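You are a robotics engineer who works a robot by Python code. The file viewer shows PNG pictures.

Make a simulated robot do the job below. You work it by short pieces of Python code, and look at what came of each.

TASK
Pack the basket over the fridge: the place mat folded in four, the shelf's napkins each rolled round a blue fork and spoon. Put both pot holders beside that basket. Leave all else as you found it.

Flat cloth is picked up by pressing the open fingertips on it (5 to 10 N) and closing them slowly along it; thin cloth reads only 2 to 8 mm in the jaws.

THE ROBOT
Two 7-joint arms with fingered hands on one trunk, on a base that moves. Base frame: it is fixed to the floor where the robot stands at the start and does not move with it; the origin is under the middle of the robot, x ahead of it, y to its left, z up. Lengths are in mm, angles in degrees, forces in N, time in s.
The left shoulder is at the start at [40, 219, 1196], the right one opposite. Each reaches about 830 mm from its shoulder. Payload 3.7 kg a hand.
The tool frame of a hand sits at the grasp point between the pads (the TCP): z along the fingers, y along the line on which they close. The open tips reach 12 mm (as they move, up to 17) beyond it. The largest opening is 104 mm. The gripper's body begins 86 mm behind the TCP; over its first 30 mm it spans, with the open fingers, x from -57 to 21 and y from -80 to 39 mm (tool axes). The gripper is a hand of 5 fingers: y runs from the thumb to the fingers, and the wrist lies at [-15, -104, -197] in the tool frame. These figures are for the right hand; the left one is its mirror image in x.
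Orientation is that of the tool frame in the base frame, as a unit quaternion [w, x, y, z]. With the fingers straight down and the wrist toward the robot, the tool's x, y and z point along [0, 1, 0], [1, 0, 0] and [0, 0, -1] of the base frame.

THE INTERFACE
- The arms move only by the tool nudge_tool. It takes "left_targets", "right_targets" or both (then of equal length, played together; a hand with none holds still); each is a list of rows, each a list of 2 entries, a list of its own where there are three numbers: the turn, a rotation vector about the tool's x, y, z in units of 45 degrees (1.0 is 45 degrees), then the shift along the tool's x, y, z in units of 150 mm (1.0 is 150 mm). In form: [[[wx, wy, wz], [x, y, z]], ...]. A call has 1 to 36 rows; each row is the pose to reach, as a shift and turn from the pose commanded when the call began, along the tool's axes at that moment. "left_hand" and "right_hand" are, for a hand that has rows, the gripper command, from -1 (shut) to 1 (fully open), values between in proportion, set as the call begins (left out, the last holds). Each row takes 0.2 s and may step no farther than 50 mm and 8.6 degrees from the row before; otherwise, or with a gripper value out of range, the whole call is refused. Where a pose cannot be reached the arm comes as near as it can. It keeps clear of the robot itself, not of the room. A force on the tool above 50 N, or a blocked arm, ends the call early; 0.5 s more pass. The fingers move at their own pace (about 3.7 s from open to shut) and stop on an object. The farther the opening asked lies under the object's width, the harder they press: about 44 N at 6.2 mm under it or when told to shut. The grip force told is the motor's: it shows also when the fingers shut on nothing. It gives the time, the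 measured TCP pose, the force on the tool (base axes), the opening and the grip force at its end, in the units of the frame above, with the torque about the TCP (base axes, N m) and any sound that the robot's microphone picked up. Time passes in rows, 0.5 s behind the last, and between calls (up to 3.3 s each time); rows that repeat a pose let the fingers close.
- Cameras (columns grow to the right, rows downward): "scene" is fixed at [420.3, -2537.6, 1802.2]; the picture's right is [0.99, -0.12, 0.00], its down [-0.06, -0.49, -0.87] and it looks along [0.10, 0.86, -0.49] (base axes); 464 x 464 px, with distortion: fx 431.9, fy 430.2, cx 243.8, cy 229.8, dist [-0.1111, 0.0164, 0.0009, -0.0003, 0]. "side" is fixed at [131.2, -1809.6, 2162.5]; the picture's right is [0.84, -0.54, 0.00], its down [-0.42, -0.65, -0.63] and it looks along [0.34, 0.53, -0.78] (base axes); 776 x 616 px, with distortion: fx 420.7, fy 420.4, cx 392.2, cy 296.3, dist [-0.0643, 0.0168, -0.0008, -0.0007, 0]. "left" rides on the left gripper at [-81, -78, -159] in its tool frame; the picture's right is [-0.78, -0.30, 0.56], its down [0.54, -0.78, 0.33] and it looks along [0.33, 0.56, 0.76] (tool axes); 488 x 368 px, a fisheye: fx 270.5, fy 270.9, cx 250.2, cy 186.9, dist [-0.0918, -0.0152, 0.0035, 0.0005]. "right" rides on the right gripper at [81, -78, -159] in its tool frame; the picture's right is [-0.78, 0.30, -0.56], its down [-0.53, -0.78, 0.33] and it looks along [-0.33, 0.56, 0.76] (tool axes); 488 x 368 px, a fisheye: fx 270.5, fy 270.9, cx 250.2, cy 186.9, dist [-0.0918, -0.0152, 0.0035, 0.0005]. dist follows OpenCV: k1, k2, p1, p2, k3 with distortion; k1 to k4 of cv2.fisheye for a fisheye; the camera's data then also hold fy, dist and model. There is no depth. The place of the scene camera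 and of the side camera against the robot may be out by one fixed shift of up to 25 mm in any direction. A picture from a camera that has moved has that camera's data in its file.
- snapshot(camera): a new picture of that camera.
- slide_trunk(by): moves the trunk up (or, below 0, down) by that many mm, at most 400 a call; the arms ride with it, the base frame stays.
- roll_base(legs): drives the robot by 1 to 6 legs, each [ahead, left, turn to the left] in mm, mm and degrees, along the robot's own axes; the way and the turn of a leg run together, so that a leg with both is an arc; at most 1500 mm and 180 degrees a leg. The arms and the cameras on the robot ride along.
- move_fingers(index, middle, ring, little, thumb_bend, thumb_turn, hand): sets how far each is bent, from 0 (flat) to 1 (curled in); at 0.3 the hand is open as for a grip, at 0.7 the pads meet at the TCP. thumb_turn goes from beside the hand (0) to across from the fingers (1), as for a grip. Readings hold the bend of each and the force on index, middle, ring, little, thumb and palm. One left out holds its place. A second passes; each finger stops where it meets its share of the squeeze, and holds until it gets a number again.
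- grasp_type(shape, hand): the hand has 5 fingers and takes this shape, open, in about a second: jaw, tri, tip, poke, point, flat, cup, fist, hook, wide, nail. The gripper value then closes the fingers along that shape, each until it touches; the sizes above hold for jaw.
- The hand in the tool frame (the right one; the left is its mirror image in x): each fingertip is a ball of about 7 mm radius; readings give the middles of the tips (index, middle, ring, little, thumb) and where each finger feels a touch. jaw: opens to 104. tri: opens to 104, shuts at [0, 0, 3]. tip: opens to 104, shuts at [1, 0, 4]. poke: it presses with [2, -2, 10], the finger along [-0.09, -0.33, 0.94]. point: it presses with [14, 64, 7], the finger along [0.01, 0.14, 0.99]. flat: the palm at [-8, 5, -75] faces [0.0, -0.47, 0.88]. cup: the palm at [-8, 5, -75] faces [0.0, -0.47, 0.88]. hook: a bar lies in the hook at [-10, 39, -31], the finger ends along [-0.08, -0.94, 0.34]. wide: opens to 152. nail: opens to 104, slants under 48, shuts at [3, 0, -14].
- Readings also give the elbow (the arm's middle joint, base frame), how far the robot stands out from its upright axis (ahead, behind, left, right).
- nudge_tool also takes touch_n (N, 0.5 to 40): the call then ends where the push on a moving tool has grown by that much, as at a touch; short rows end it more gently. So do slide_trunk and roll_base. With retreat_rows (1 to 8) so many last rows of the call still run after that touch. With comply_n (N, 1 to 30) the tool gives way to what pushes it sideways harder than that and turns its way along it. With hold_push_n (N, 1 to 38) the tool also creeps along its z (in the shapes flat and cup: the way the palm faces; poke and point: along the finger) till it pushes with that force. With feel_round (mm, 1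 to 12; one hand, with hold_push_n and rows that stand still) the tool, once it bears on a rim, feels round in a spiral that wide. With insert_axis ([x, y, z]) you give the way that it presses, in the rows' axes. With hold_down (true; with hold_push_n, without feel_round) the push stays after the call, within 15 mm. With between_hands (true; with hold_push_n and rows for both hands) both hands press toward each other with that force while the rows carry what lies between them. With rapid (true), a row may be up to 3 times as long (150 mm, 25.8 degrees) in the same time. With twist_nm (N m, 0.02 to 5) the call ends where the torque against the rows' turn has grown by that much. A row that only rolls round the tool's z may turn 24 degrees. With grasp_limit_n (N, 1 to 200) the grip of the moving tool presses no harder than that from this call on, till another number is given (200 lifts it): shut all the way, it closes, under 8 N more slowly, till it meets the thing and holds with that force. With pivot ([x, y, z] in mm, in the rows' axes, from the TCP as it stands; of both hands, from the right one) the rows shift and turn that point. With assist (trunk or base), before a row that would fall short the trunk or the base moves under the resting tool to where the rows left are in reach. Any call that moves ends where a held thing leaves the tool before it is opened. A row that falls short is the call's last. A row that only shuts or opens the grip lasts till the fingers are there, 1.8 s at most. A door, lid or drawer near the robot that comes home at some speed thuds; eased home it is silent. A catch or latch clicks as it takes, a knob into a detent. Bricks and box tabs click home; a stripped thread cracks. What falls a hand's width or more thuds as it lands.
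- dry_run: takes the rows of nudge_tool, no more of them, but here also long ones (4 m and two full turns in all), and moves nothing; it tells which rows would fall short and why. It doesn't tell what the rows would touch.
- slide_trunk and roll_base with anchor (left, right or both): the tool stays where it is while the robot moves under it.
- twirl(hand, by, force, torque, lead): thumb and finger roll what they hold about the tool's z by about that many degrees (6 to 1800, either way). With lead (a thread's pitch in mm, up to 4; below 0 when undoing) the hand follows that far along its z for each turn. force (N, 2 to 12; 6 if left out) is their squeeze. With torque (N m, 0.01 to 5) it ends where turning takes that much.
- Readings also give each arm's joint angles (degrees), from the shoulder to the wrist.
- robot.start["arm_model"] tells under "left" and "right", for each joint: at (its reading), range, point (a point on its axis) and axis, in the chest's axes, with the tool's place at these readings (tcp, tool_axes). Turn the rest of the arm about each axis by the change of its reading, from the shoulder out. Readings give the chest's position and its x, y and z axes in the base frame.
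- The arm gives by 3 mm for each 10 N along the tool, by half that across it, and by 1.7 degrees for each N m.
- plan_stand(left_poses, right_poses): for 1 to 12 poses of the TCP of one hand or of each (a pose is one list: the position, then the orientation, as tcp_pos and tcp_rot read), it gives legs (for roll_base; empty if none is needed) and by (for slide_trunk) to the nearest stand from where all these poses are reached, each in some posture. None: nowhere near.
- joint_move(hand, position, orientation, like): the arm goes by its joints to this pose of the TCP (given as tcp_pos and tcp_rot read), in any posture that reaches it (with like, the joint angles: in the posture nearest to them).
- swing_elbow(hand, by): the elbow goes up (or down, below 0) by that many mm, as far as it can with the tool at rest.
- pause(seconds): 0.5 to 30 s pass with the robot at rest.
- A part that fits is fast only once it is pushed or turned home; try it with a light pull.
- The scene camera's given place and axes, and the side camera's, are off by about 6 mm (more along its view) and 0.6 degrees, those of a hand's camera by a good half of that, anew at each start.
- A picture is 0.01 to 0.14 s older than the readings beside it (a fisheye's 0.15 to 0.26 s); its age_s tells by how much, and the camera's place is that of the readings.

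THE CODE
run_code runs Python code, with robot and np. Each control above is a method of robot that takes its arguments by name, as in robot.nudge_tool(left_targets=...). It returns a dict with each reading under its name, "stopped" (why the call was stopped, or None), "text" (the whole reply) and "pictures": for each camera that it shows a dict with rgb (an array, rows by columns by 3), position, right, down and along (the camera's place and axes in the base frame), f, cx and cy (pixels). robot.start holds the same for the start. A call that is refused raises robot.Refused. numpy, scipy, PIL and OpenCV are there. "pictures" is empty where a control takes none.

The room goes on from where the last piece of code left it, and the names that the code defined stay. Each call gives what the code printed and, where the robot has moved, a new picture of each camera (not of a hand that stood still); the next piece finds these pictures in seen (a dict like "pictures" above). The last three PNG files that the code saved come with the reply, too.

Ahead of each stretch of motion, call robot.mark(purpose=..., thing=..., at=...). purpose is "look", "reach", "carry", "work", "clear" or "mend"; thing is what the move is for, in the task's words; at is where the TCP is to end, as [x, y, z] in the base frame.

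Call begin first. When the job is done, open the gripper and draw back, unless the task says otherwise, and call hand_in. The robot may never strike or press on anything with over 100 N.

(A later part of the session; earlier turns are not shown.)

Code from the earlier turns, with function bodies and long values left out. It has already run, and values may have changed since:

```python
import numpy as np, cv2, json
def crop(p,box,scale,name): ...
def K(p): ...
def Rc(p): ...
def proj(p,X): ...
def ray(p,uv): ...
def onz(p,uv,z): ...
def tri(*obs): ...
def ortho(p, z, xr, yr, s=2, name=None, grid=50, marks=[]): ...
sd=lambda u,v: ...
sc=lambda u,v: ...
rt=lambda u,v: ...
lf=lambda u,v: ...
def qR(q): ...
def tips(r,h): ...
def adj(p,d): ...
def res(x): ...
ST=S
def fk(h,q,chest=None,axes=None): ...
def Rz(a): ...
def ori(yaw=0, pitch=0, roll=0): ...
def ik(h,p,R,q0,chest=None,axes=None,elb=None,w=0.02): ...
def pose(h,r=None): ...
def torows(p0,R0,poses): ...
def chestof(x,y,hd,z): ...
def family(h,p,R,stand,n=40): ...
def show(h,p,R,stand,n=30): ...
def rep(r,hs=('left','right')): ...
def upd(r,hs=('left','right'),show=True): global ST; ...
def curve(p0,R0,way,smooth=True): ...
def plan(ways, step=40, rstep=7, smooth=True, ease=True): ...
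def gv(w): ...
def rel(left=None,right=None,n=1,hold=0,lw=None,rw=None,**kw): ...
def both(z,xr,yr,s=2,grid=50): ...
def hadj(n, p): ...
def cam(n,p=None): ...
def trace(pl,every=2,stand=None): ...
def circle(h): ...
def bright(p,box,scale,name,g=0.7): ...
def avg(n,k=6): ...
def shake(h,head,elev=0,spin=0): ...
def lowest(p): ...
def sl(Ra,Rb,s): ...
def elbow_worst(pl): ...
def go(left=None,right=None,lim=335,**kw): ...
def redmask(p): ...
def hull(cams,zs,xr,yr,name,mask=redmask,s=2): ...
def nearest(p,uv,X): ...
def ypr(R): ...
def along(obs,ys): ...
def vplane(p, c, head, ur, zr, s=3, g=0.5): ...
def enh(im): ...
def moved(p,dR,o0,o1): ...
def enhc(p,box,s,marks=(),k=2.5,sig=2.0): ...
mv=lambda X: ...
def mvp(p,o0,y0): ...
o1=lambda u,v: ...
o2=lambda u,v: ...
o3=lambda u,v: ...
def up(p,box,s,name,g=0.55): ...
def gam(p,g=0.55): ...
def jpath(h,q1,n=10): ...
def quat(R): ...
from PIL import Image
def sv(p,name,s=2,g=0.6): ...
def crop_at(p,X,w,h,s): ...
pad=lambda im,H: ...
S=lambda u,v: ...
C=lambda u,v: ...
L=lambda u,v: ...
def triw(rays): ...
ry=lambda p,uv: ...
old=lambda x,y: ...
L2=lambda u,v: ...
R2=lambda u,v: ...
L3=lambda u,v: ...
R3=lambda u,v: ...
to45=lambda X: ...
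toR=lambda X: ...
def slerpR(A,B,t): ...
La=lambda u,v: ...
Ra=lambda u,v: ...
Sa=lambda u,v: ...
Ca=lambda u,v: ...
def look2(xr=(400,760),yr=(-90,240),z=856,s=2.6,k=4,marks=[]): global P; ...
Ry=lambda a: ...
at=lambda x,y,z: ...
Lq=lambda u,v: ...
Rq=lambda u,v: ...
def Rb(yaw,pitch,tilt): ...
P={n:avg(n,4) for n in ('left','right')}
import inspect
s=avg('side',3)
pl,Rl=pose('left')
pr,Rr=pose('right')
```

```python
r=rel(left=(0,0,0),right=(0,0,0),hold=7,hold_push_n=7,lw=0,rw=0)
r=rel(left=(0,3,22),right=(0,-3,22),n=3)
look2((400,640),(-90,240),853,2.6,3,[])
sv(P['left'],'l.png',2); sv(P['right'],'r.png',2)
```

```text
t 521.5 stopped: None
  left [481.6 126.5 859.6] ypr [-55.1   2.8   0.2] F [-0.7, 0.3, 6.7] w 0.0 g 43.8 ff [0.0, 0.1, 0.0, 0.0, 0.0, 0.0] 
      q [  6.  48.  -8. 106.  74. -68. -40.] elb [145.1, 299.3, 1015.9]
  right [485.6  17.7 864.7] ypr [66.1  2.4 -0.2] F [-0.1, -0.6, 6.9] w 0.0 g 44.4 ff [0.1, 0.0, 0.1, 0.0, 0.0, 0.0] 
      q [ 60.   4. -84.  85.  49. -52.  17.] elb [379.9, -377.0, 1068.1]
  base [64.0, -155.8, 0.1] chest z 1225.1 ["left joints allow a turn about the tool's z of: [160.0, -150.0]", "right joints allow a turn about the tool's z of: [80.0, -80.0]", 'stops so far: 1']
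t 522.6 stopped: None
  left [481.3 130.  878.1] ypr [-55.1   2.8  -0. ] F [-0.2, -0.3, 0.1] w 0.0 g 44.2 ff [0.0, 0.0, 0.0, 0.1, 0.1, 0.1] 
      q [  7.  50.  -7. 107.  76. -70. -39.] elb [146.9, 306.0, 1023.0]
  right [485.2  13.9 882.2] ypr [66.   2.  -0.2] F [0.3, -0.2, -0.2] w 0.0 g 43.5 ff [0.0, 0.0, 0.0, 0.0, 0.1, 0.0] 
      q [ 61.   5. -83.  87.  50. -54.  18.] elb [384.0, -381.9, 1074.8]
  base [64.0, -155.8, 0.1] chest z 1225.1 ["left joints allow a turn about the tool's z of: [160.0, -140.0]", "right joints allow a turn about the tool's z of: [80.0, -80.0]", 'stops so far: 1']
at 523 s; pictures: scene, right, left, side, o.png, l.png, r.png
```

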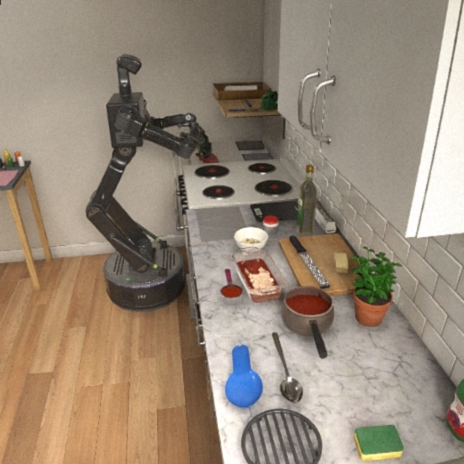

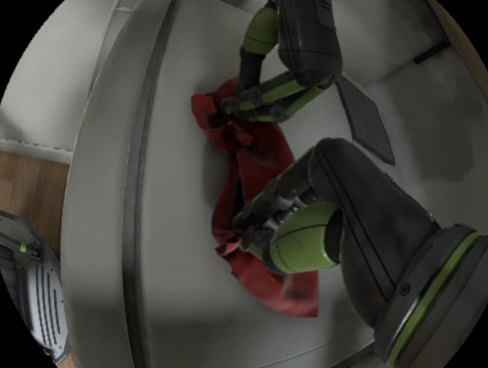

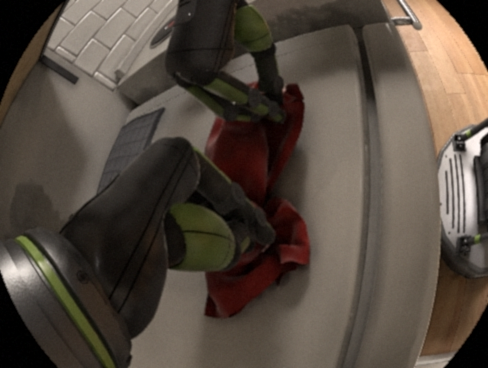

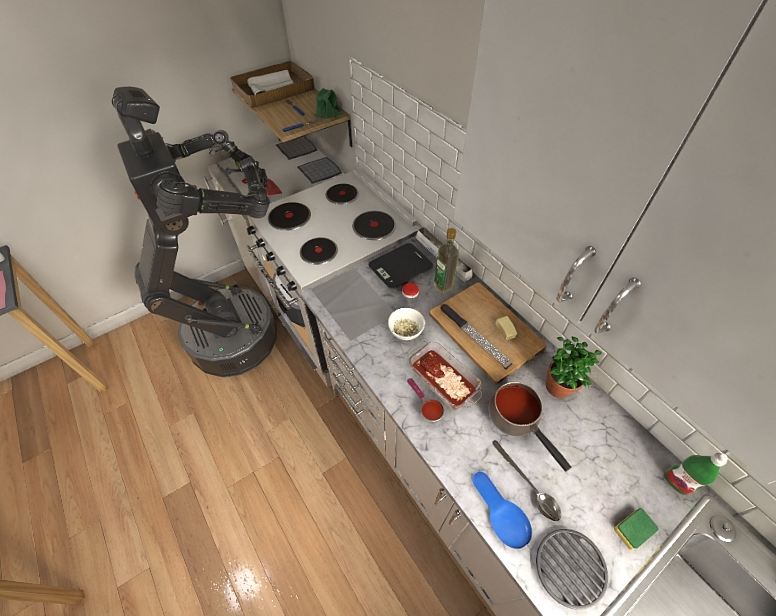

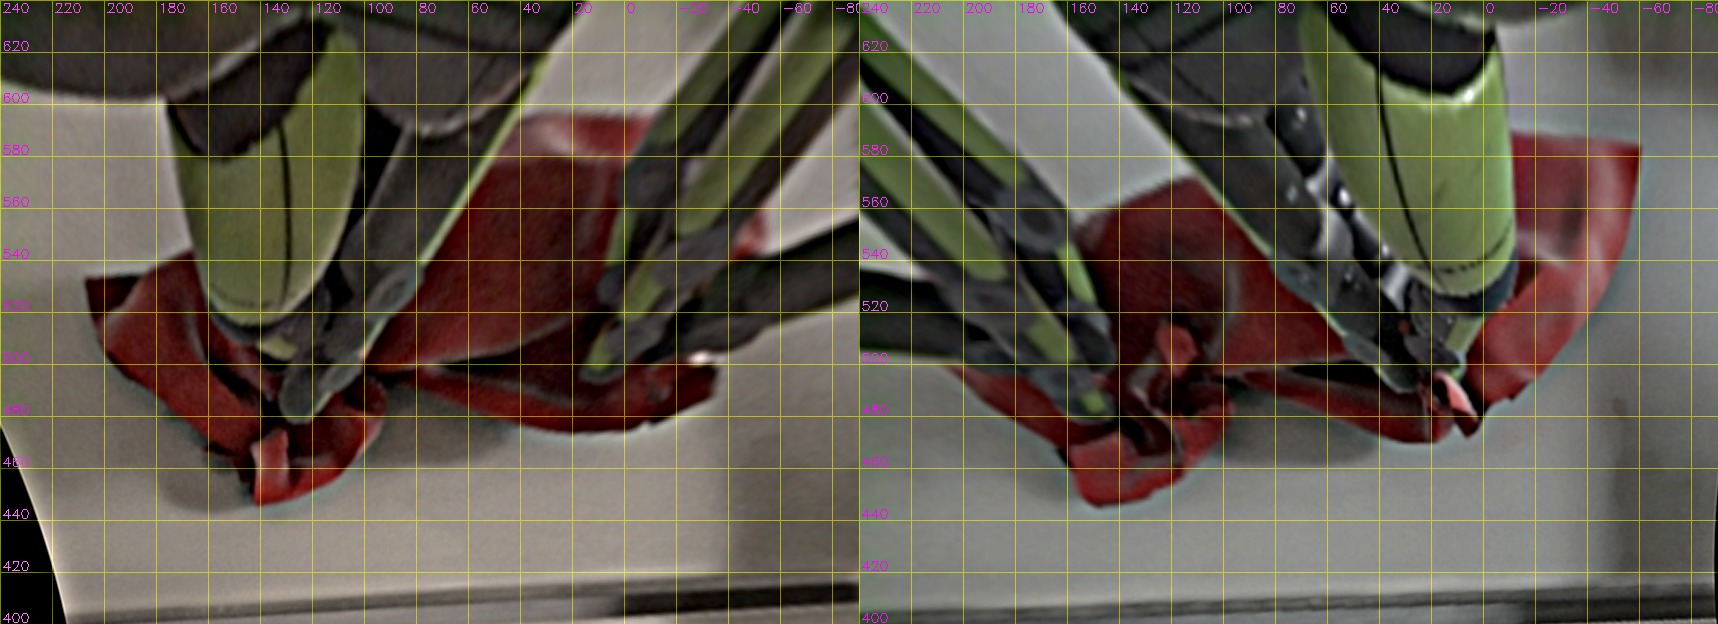

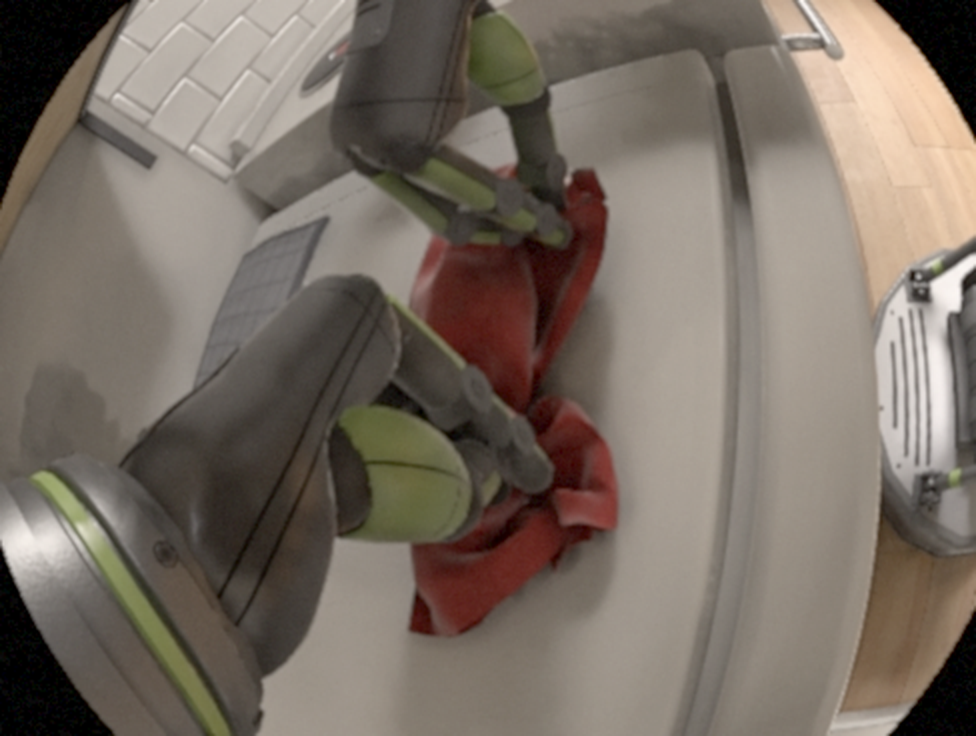

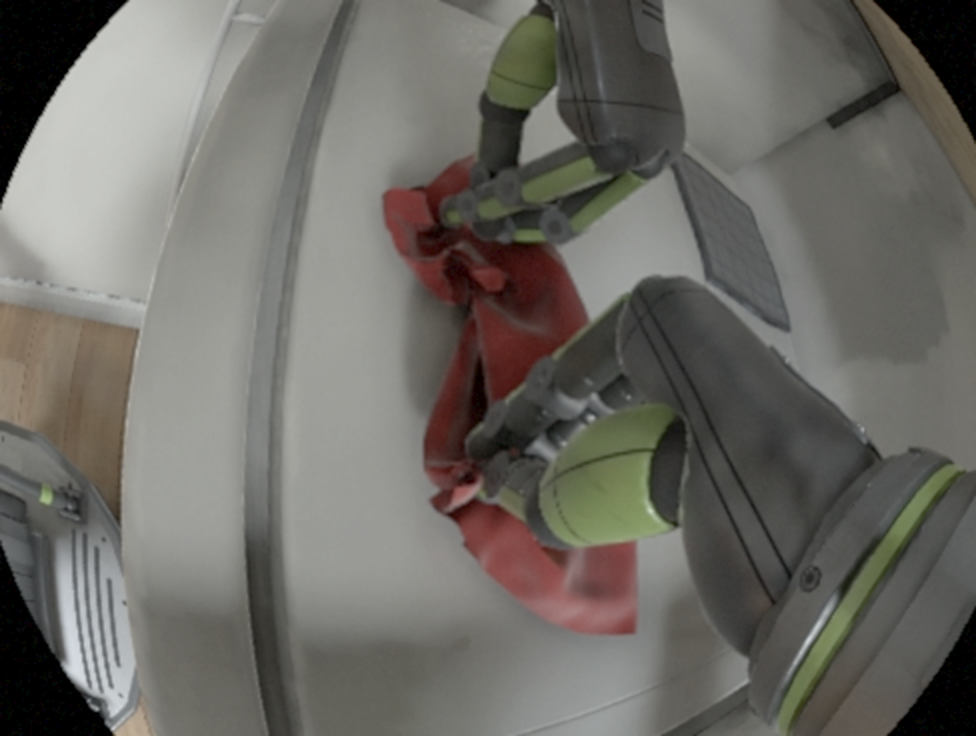

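```python
robot.mark(purpose='mend',thing='red napkin',at=[528,158,925])
pl,Rl=pose('left'); pr,Rr=pose('right')
r=go(left=[(np.array([500,146,908.]),Rl),(np.array([528,158,925.]),Rl)],right=[(np.array([512,2,920.]),Rr),(np.array([555,-6,940.]),Rr)],step=16)
look2((400,640),(-90,240),853,2.6,3,[])
sv(P['left'],'l.png',2); sv(P['right'],'r.png',2)
```

```text
t 525.0 stopped: None
  left [528.3 157.4 925.2] ypr [-55.1   2.9  -0.1] F [-0.2, -0.4, 0.0] w 0.0 g 3.0 ff [0.1, 0.0, 0.0, 0.0, 0.1, 0.0] 
      q [ 21.  50. -10.  98.  80. -77. -41.] elb [194.0, 307.1, 1041.0]
  right [556.   -5.7 939.7] ypr [66.1  2.  -0.2] F [-0.1, 0.1, 0.4] w 0.0 g 44.3 ff [0.1, 0.0, 0.0, 0.1, 0.1, 0.1] 
      q [ 69.   5. -77.  78.  64. -57.   4.] elb [400.9, -383.0, 1114.0]
  base [64.0, -155.8, 0.1] chest z 1224.9 ["left joints allow a turn about the tool's z of: [150.0, -110.0]", "right joints allow a turn about the tool's z of: [110.0, -60.0]", 'stops so far: 1']
at 525 s; pictures: scene, right, left, side, o.png, l.png, r.png
```

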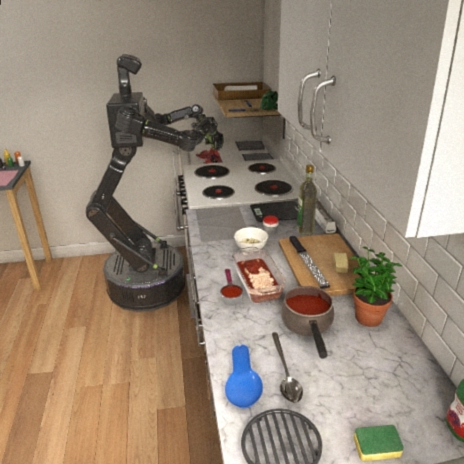

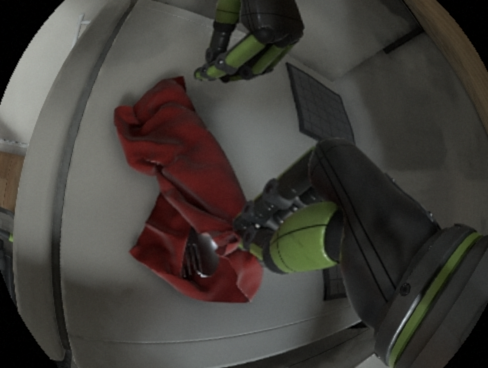

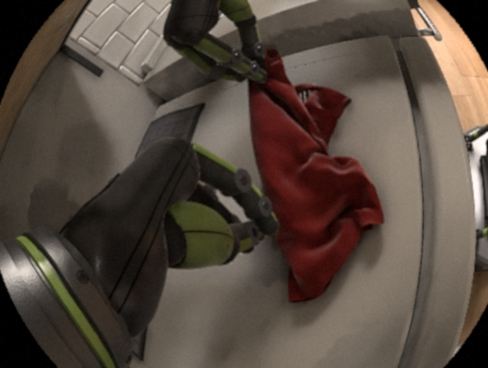

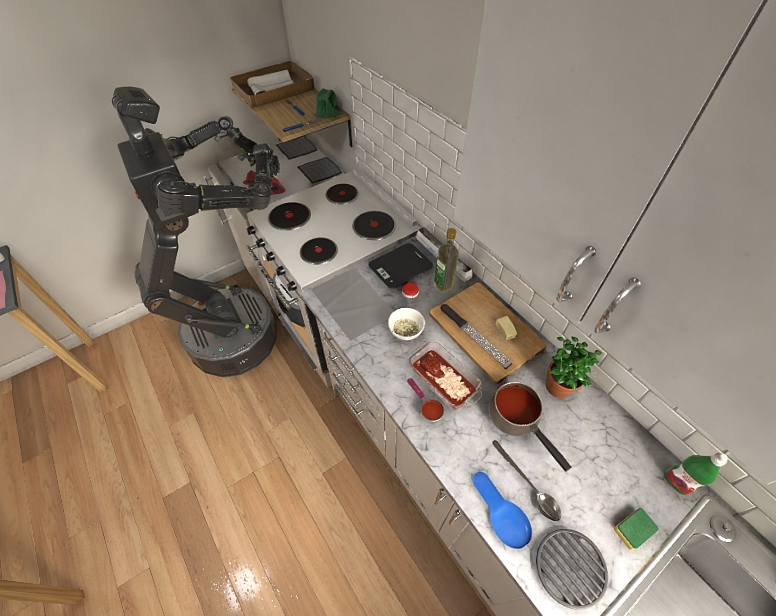

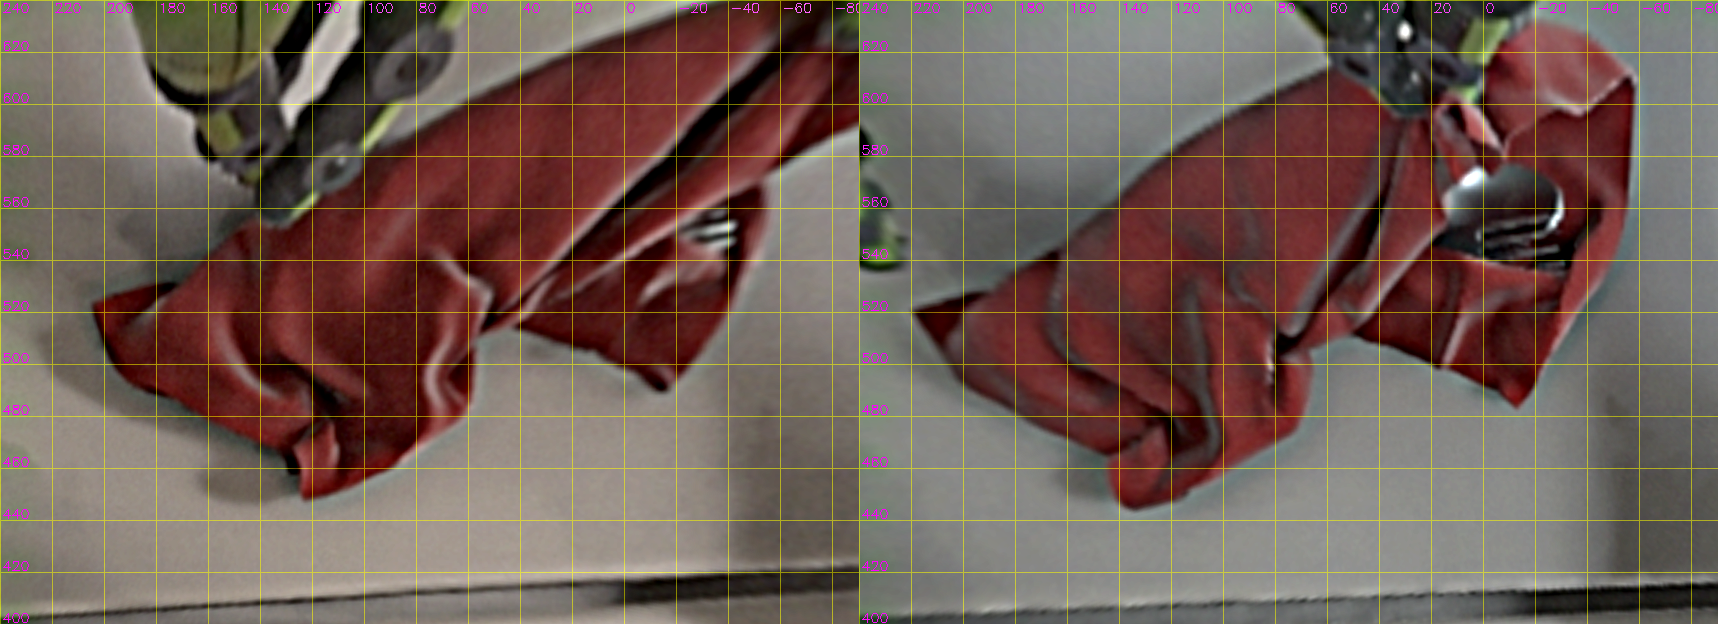

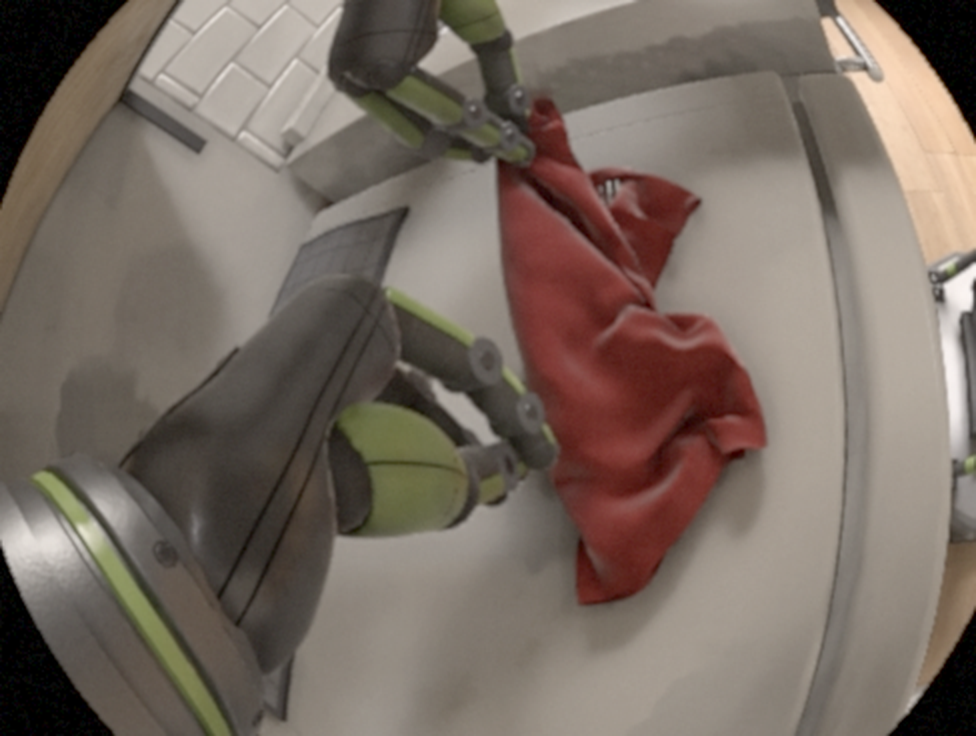

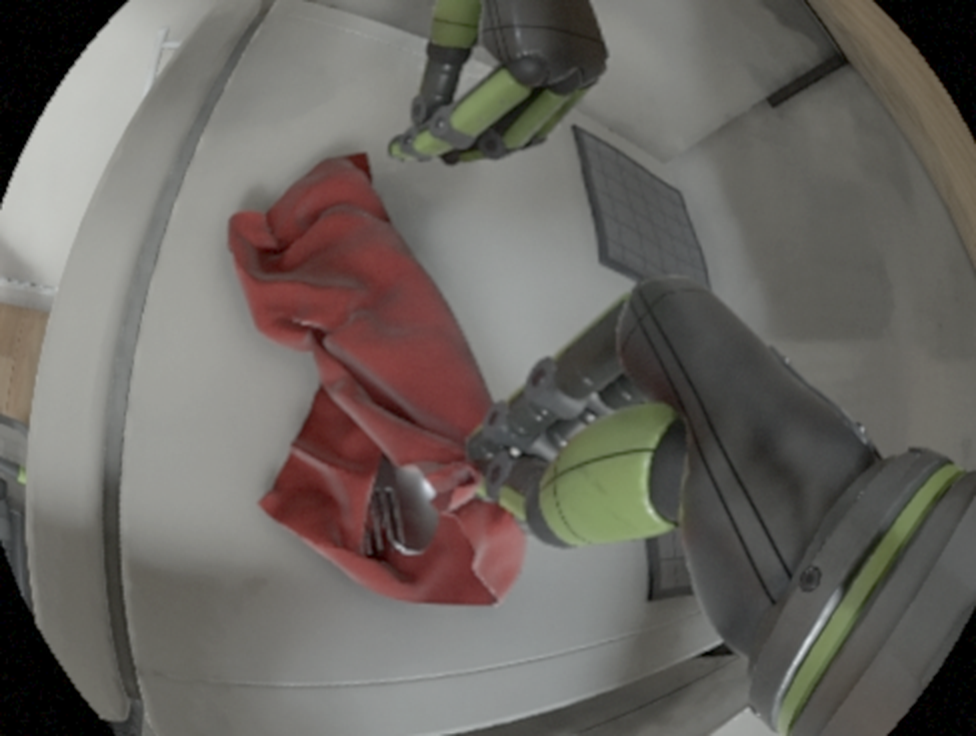

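```python
P={n:avg(n,8) for n in ('left','right')}
Image.fromarray(enhc(P['left'],(235,35,400,315),5)).save('l.png')
Image.fromarray(enhc(P['right'],(105,65,280,315),5)).save('r.png')
s=avg('side',6); Image.fromarray(enhc(s,(225,145,305,215),10)).save('s.png')
```

```text
at 530 s; pictures: l.png, r.png, s.png
```

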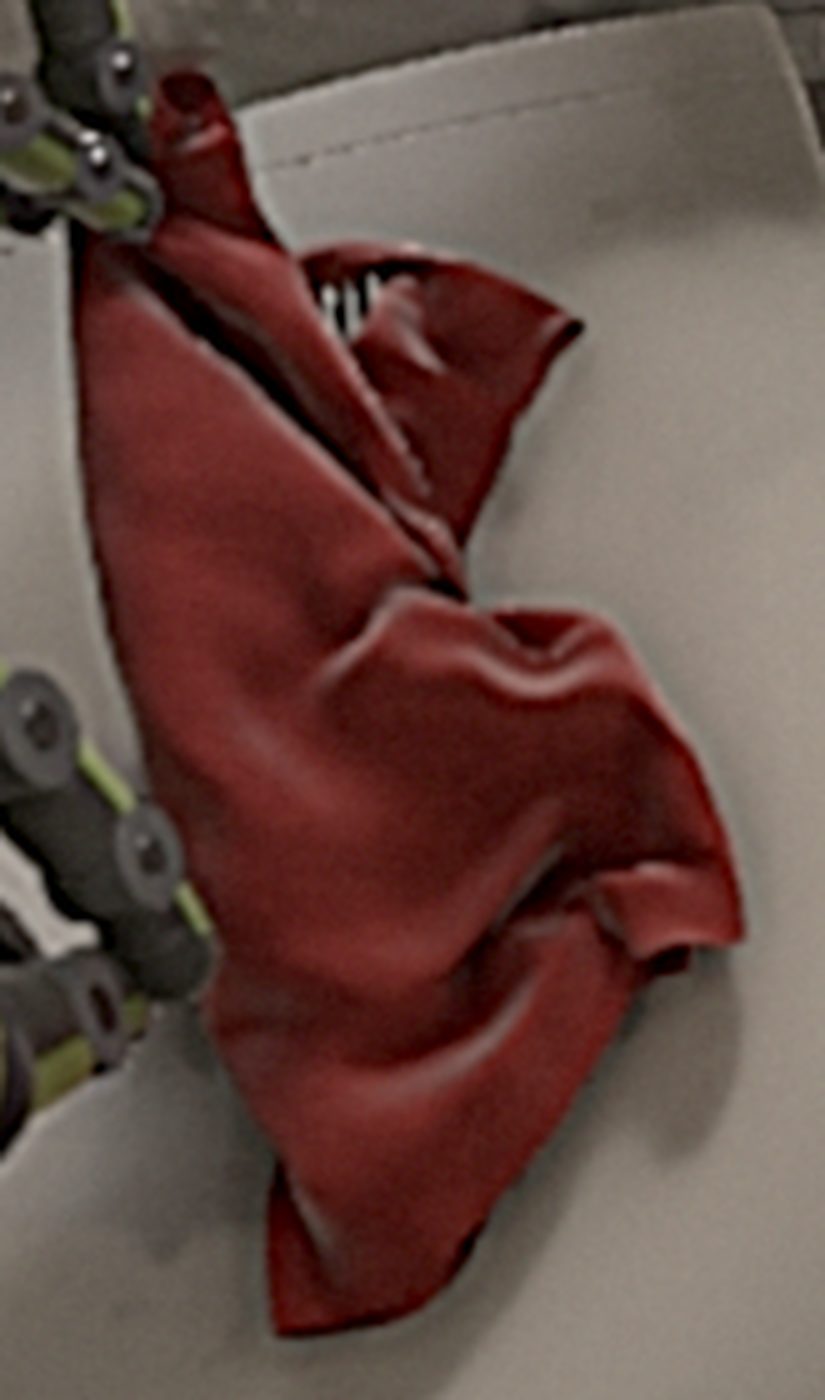

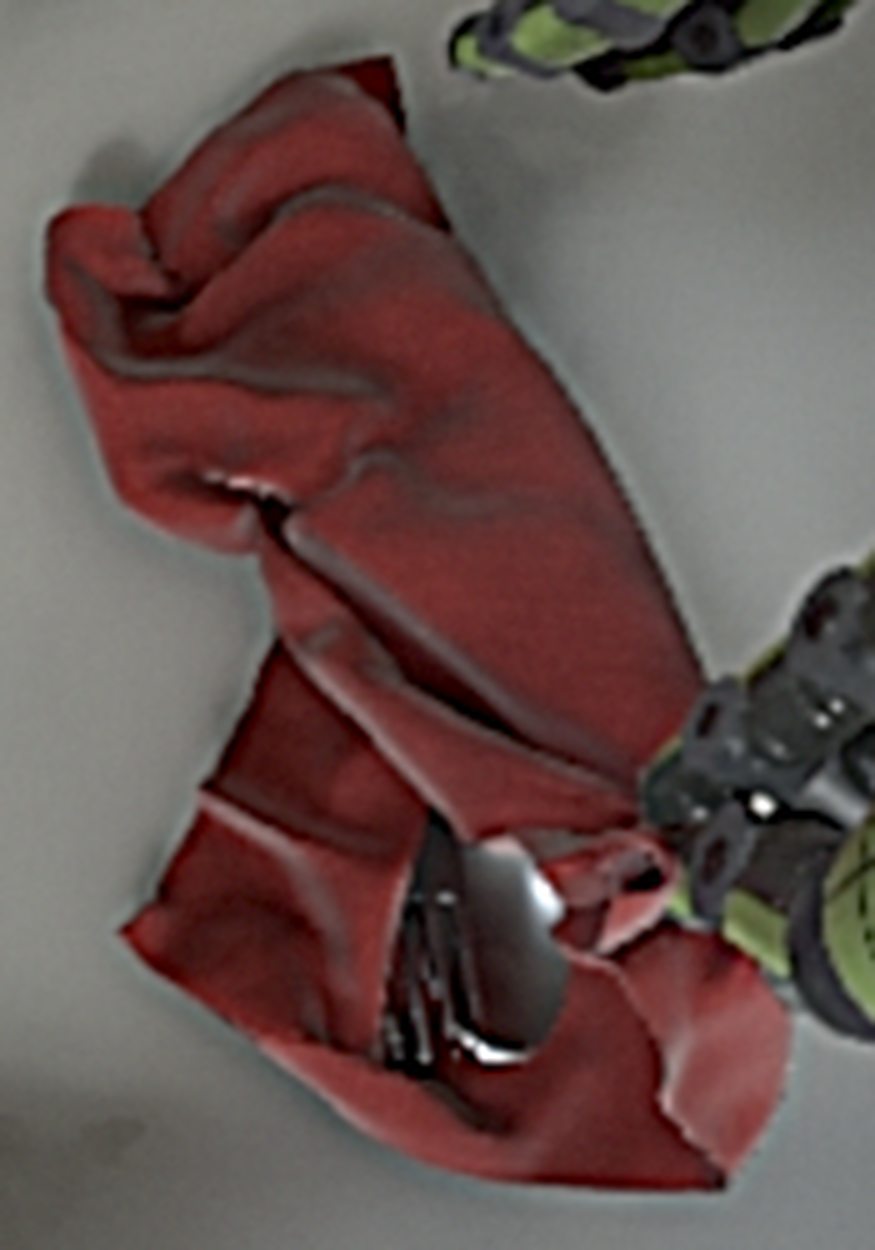

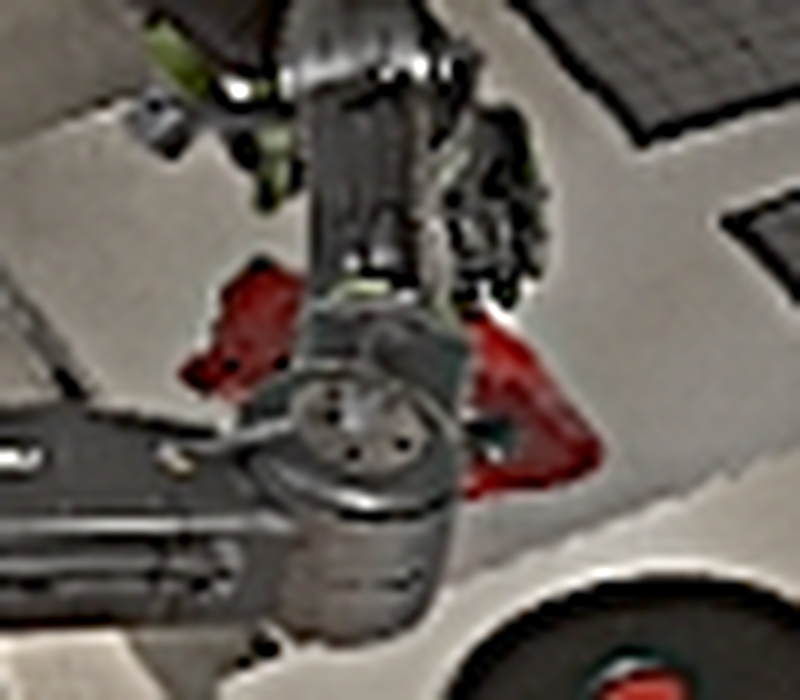

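```python
def LP(u,v): return (235+u/5-.5,35+v/5-.5)
def RP(u,v): return (105+u/5-.5,65+v/5-.5)
prs={'tip':((742,938),(52,215)),'curl':((690,965),(135,208)),'curl2':((590,895),(168,275)),'farleft':((278,1333),(392,60)),'innercorner':((583,325),(122,933)),'knee':((612,615),(215,545)),'notch':((465,598),(262,545)),'ridge':((400,597),(375,462)),'lobe':((690,745),(118,495))}
for k,(a,b) in prs.items():
    print(k,triw([ry(P['left'],LP(*a)),ry(P['right'],RP(*b))]))
```

```text
tip (array([445. , 126.4, 867.2]), [0.8, 0.8])
curl (array([458.4, 131.8, 867.8]), [4.0, 4.0])
curl2 (array([474.2, 119.5, 865.6]), [0.5, 0.5])
farleft (array([516.1, 202.2, 866.9]), [0.4, 0.4])
innercorner (array([485.2, -12.7, 856.3]), [2.3, 2.3])
knee (array([486.4,  62.4, 858.9]), [8.4, 8.4])
notch (array([504.1,  62.5, 867.7]), [1.5, 1.5])
ridge (array([513.9,  72.4, 887.5]), [3.8, 3.8])
lobe (array([470.4,  80.5, 836.8]), [5.3, 5.3])
at 530 s; pictures: none, as the robot has not moved
```

```python
robot.mark(purpose='mend',thing='red napkin',at=[473,103,863])
R=ori(-62,3,0)
r=go(left=[(np.array([490,120,915.]),ori(-60,3,0)),(np.array([473,103,893.]),R)],lw=36,step=16,hold=1)
print(np.round(tips(ST,'left')))
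tp=tips(ST,'left')
look2((400,640),(-90,240),862,2.6,3,[[t[0],t[1],862] for t in tp])
```

```text
t 532.4 stopped: None
  left [472.7 102.7 893. ] ypr [-62.1   2.7  -0.1] F [-0.2, -0.1, 0.1] w 34.6 g 0.1 ff [0.0, 0.0, 0.0, 0.0, 0.0, 0.0] 
      q [ 10.  50. -11. 110.  78. -73. -40.] elb [160.0, 304.9, 1024.9]
  base [64.0, -155.8, 0.1] chest z 1224.9 ["left joints allow a turn about the tool's z of: [160.0, -140.0]", 'stops so far: 1']
[[479.  78. 890.]
 [497.  86. 888.]
 [509.  92. 893.]
 [523.  99. 905.]
 [462. 126. 889.]]
at 533 s; pictures: scene, left, side, o.png
```

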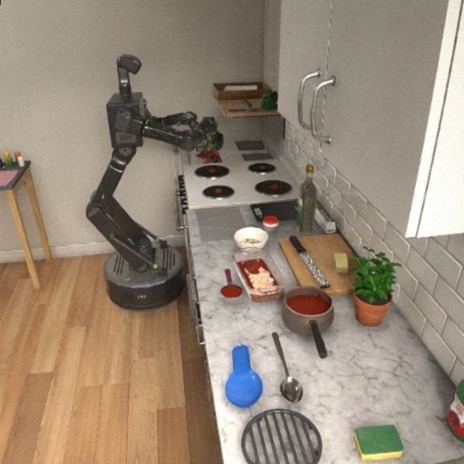

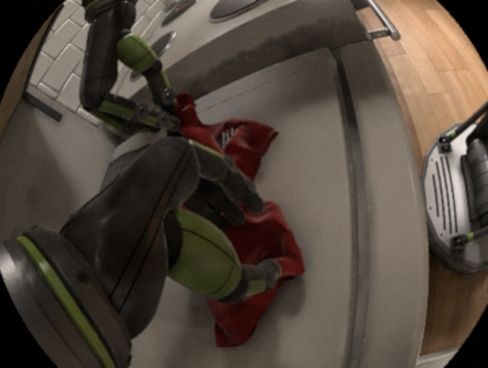

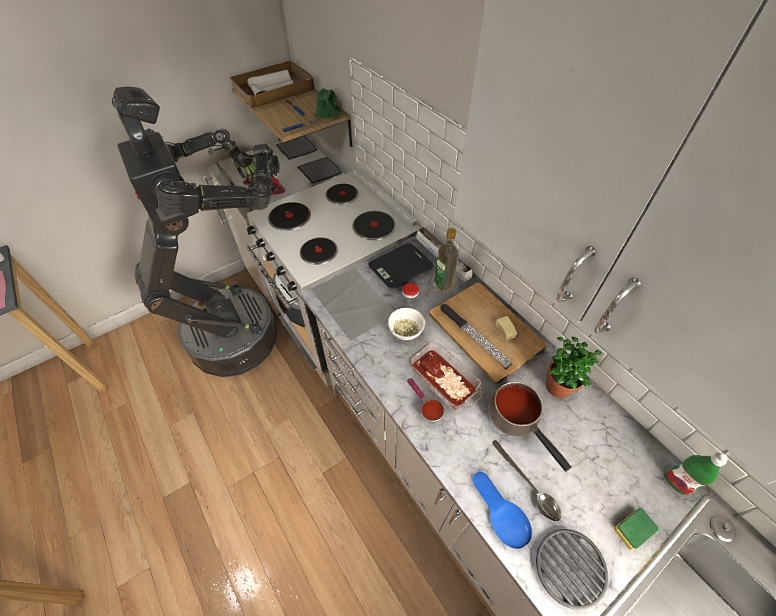

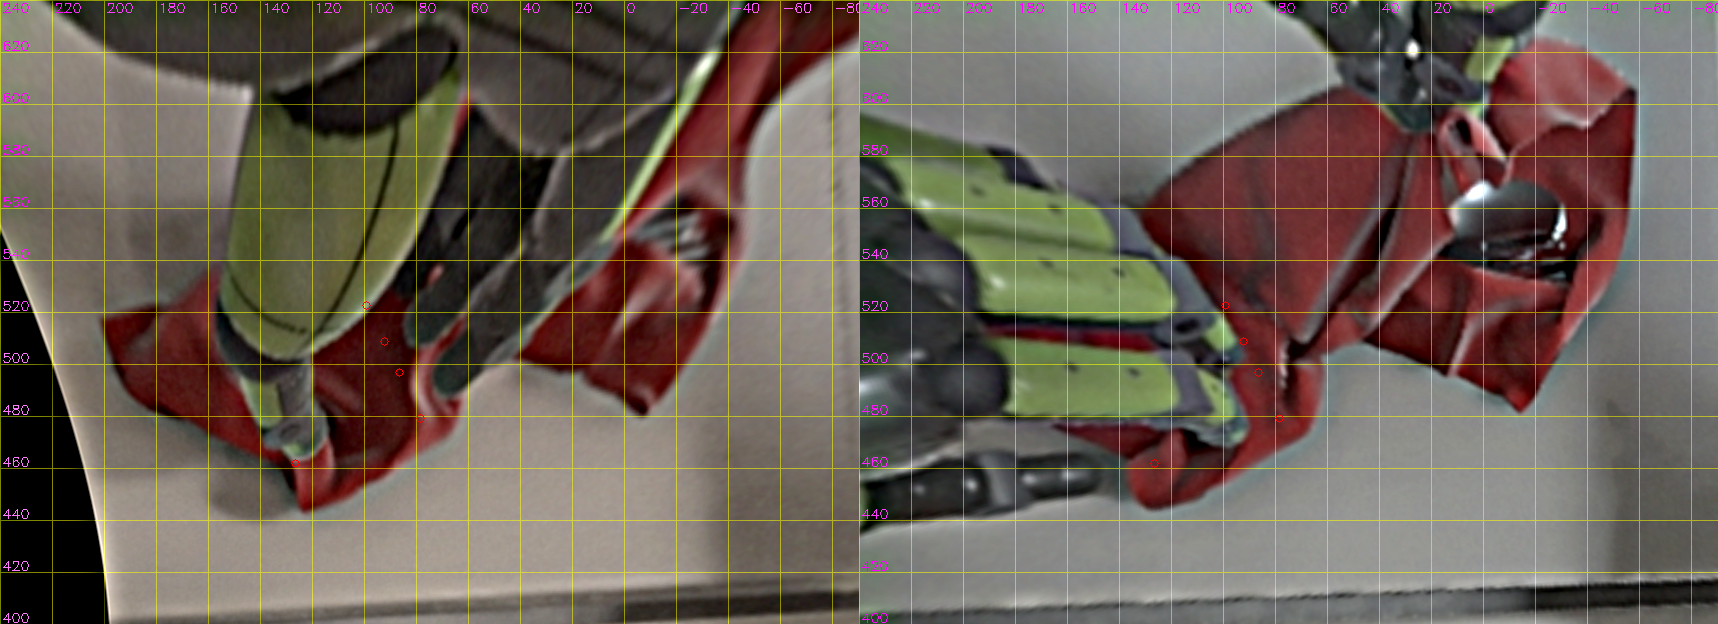

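```python
pl,Rl=pose('left')
r=go(left=[(np.array([472,101,862.]),Rl)],step=14,touch_n=3)
r=rel(left=(0,0,0),hold=1,hold_push_n=7)
r=rel(left=(0,0,0),hold=7,hold_push_n=7,lw=0)
r=rel(left=(10,12,34),n=4)
P={n:avg(n,3) for n in ('left','right')}
sv(P['left'],'l.png',2); sv(P['right'],'r.png',2)
```

```text
t 534.6 stopped: stopped in row 3 (left hand): the force on the tool changed by as much as was asked; the commanded pose now lies on the row's line, as far along as the tool got
  left [471.6 101.8 863. ] ypr [-62.1   2.6  -0.1] F [-0.4, -0.2, 1.3] w 36.7 g 0.0 ff [0.0, 0.0, 0.1, 0.0, 0.1, 0.1] 
      q [  8.  48. -12. 107.  76. -70. -43.] elb [154.0, 298.3, 1015.9]
  base [64.0, -155.8, 0.1] chest z 1224.9 ["left joints allow a turn about the tool's z of: [140.0, -150.0]", 'stops so far: 1', "stopped in row 3 (left hand): the force on the tool changed by as much as was asked; the commanded pose now lies on the row's line, as far along as the tool got"]
t 535.3 stopped: None
  left [472.1 101.9 862.5] ypr [-62.    2.6   0.1] F [-1.3, 0.3, 7.4] w 37.0 g 0.1 ff [0.1, 0.1, 0.0, 0.0, 0.0, 0.0] 
      q [  8.  48. -12. 107.  76. -70. -43.] elb [154.0, 298.3, 1015.9]
  base [64.0, -155.8, 0.1] chest z 1225.1 ["left joints allow a turn about the tool's z of: [130.0, -150.0]", 'stops so far: 1']
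t 538.9 stopped: None
  left [472.5 100.3 862.4] ypr [-62.1   3.    0.2] F [0.0, -1.3, 7.1] w 0.0 g 44.3 ff [0.0, 0.1, 0.0, 0.0, 0.0, 0.1] 
      q [  8.  48. -12. 107.  76. -70. -43.] elb [152.8, 297.9, 1016.0]
  base [64.0, -155.8, 0.1] chest z 1225.1 ["left joints allow a turn about the tool's z of: [130.0, -150.0]", 'stops so far: 1']
t 540.2 stopped: None
  left [482.5 114.1 893.4] ypr [-62.    2.8   0. ] F [0.2, -0.7, 0.4] w 0.0 g 43.5 ff [0.0, 0.0, 0.0, 0.0, 0.0, 0.0] 
      q [ 12.  50. -11. 107.  79. -74. -42.] elb [165.0, 305.9, 1027.9]
  base [64.0, -155.8, 0.1] chest z 1224.9 ["left joints allow a turn about the tool's z of: [160.0, -140.0]", 'stops so far: 1']
at 540 s; pictures: scene, left, side, l.png, r.png
```

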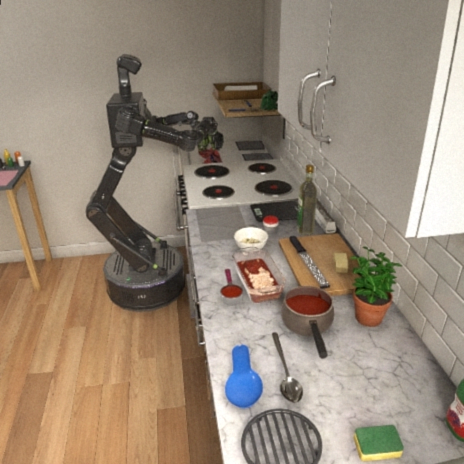

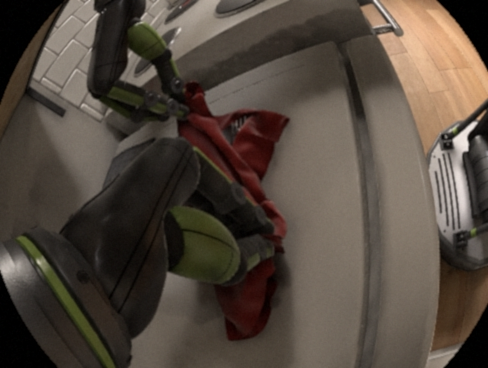

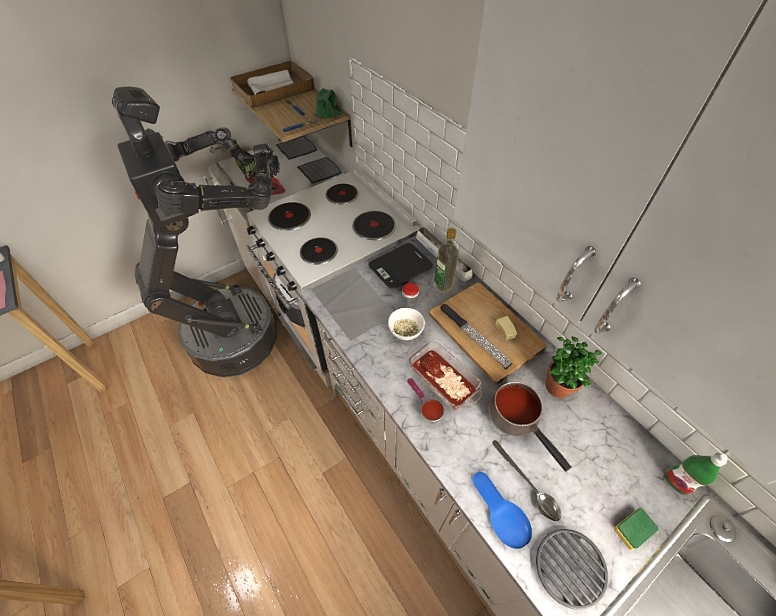

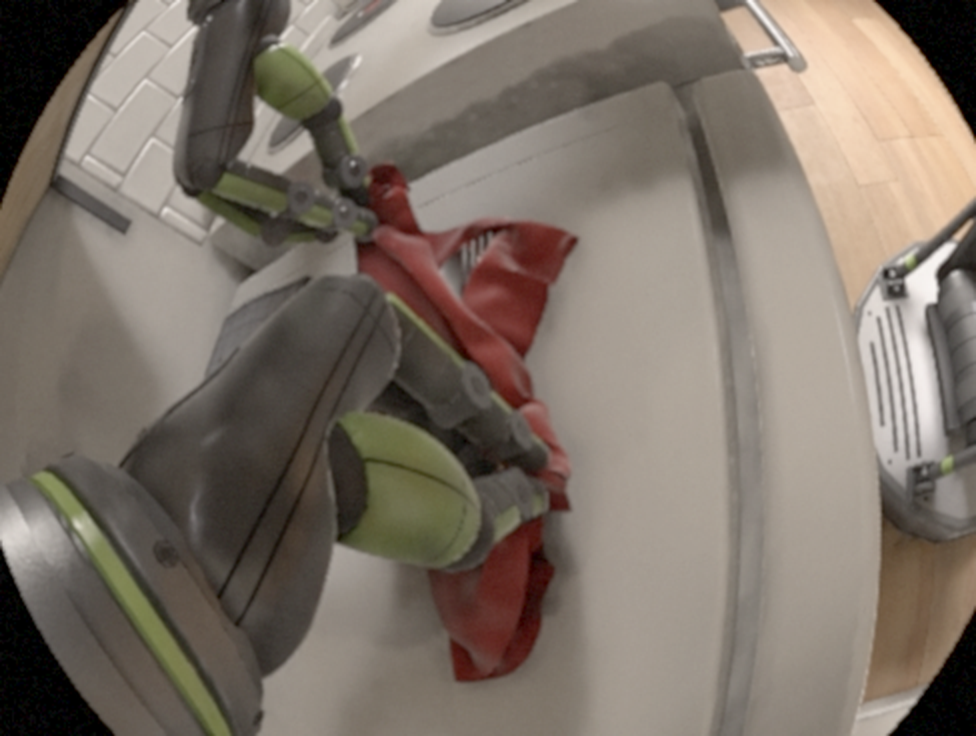

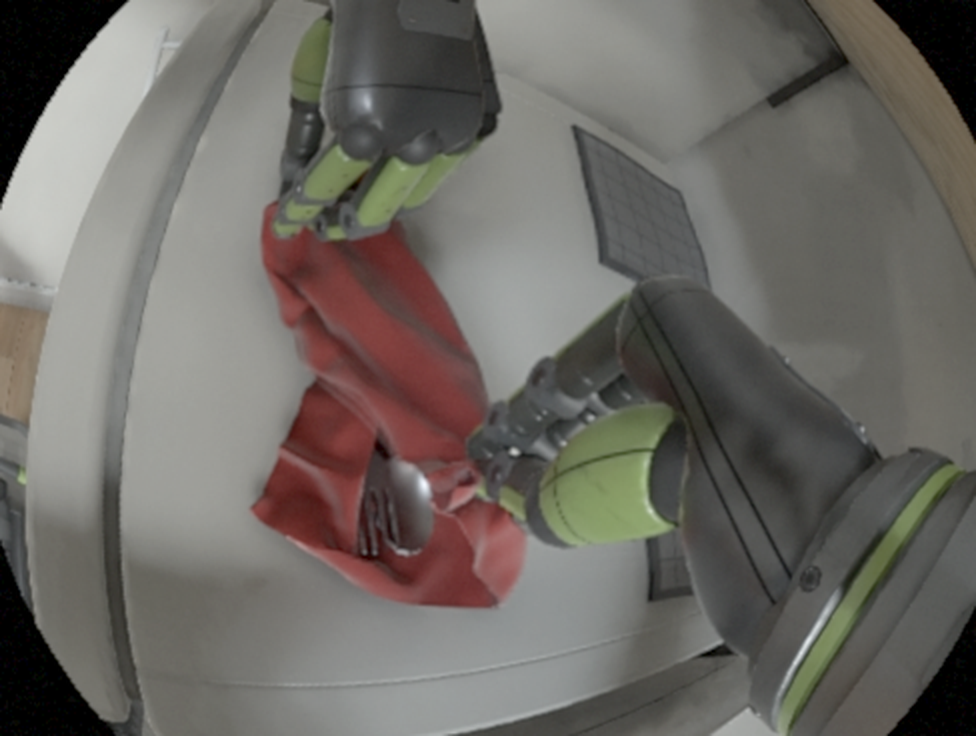

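```python
robot.mark(purpose='mend',thing='red napkin',at=[520,125,935])
pl,Rl=pose('left'); pr,Rr=pose('right')
r=go(left=[(np.array([498,120,918.]),Rl),(np.array([520,124,935.]),ori(-58,3,0))],right=[(np.array([556,-4,942.]),Rr),(np.array([556,-2,945.]),Rr)],step=14)
P={n:avg(n,4) for n in ('left','right')}
Image.fromarray(enhc(P['left'],(200,35,400,335),4)).save('l.png')
Image.fromarray(enhc(P['right'],(90,45,290,325),4)).save('r.png')
```

```text
t 542.1 stopped: None
  left [520.2 123.3 934.9] ypr [-58.2   3.2  -0.2] F [-0.5, -0.4, 0.2] w 0.0 g 43.8 ff [0.1, 0.0, 0.1, 0.0, 0.1, 0.0] 
      q [ 22.  50. -12. 103.  80. -78. -37.] elb [201.1, 302.1, 1039.2]
  right [556.1  -2.5 945.2] ypr [66.1  2.  -0.2] F [0.0, 0.0, -0.3] w 0.0 g 44.0 ff [0.1, 0.1, 0.1, 0.1, 0.0, 0.1] 
      q [ 69.   4. -77.  78.  64. -57.   4.] elb [402.2, -379.0, 1117.0]
  base [64.0, -155.8, 0.1] chest z 1225.0 ["left joints allow a turn about the tool's z of: [150.0, -110.0]", "right joints allow a turn about the tool's z of: [100.0, -60.0]", 'stops so far: 1']
at 542 s; pictures: scene, right, left, side, l.png, r.png
```

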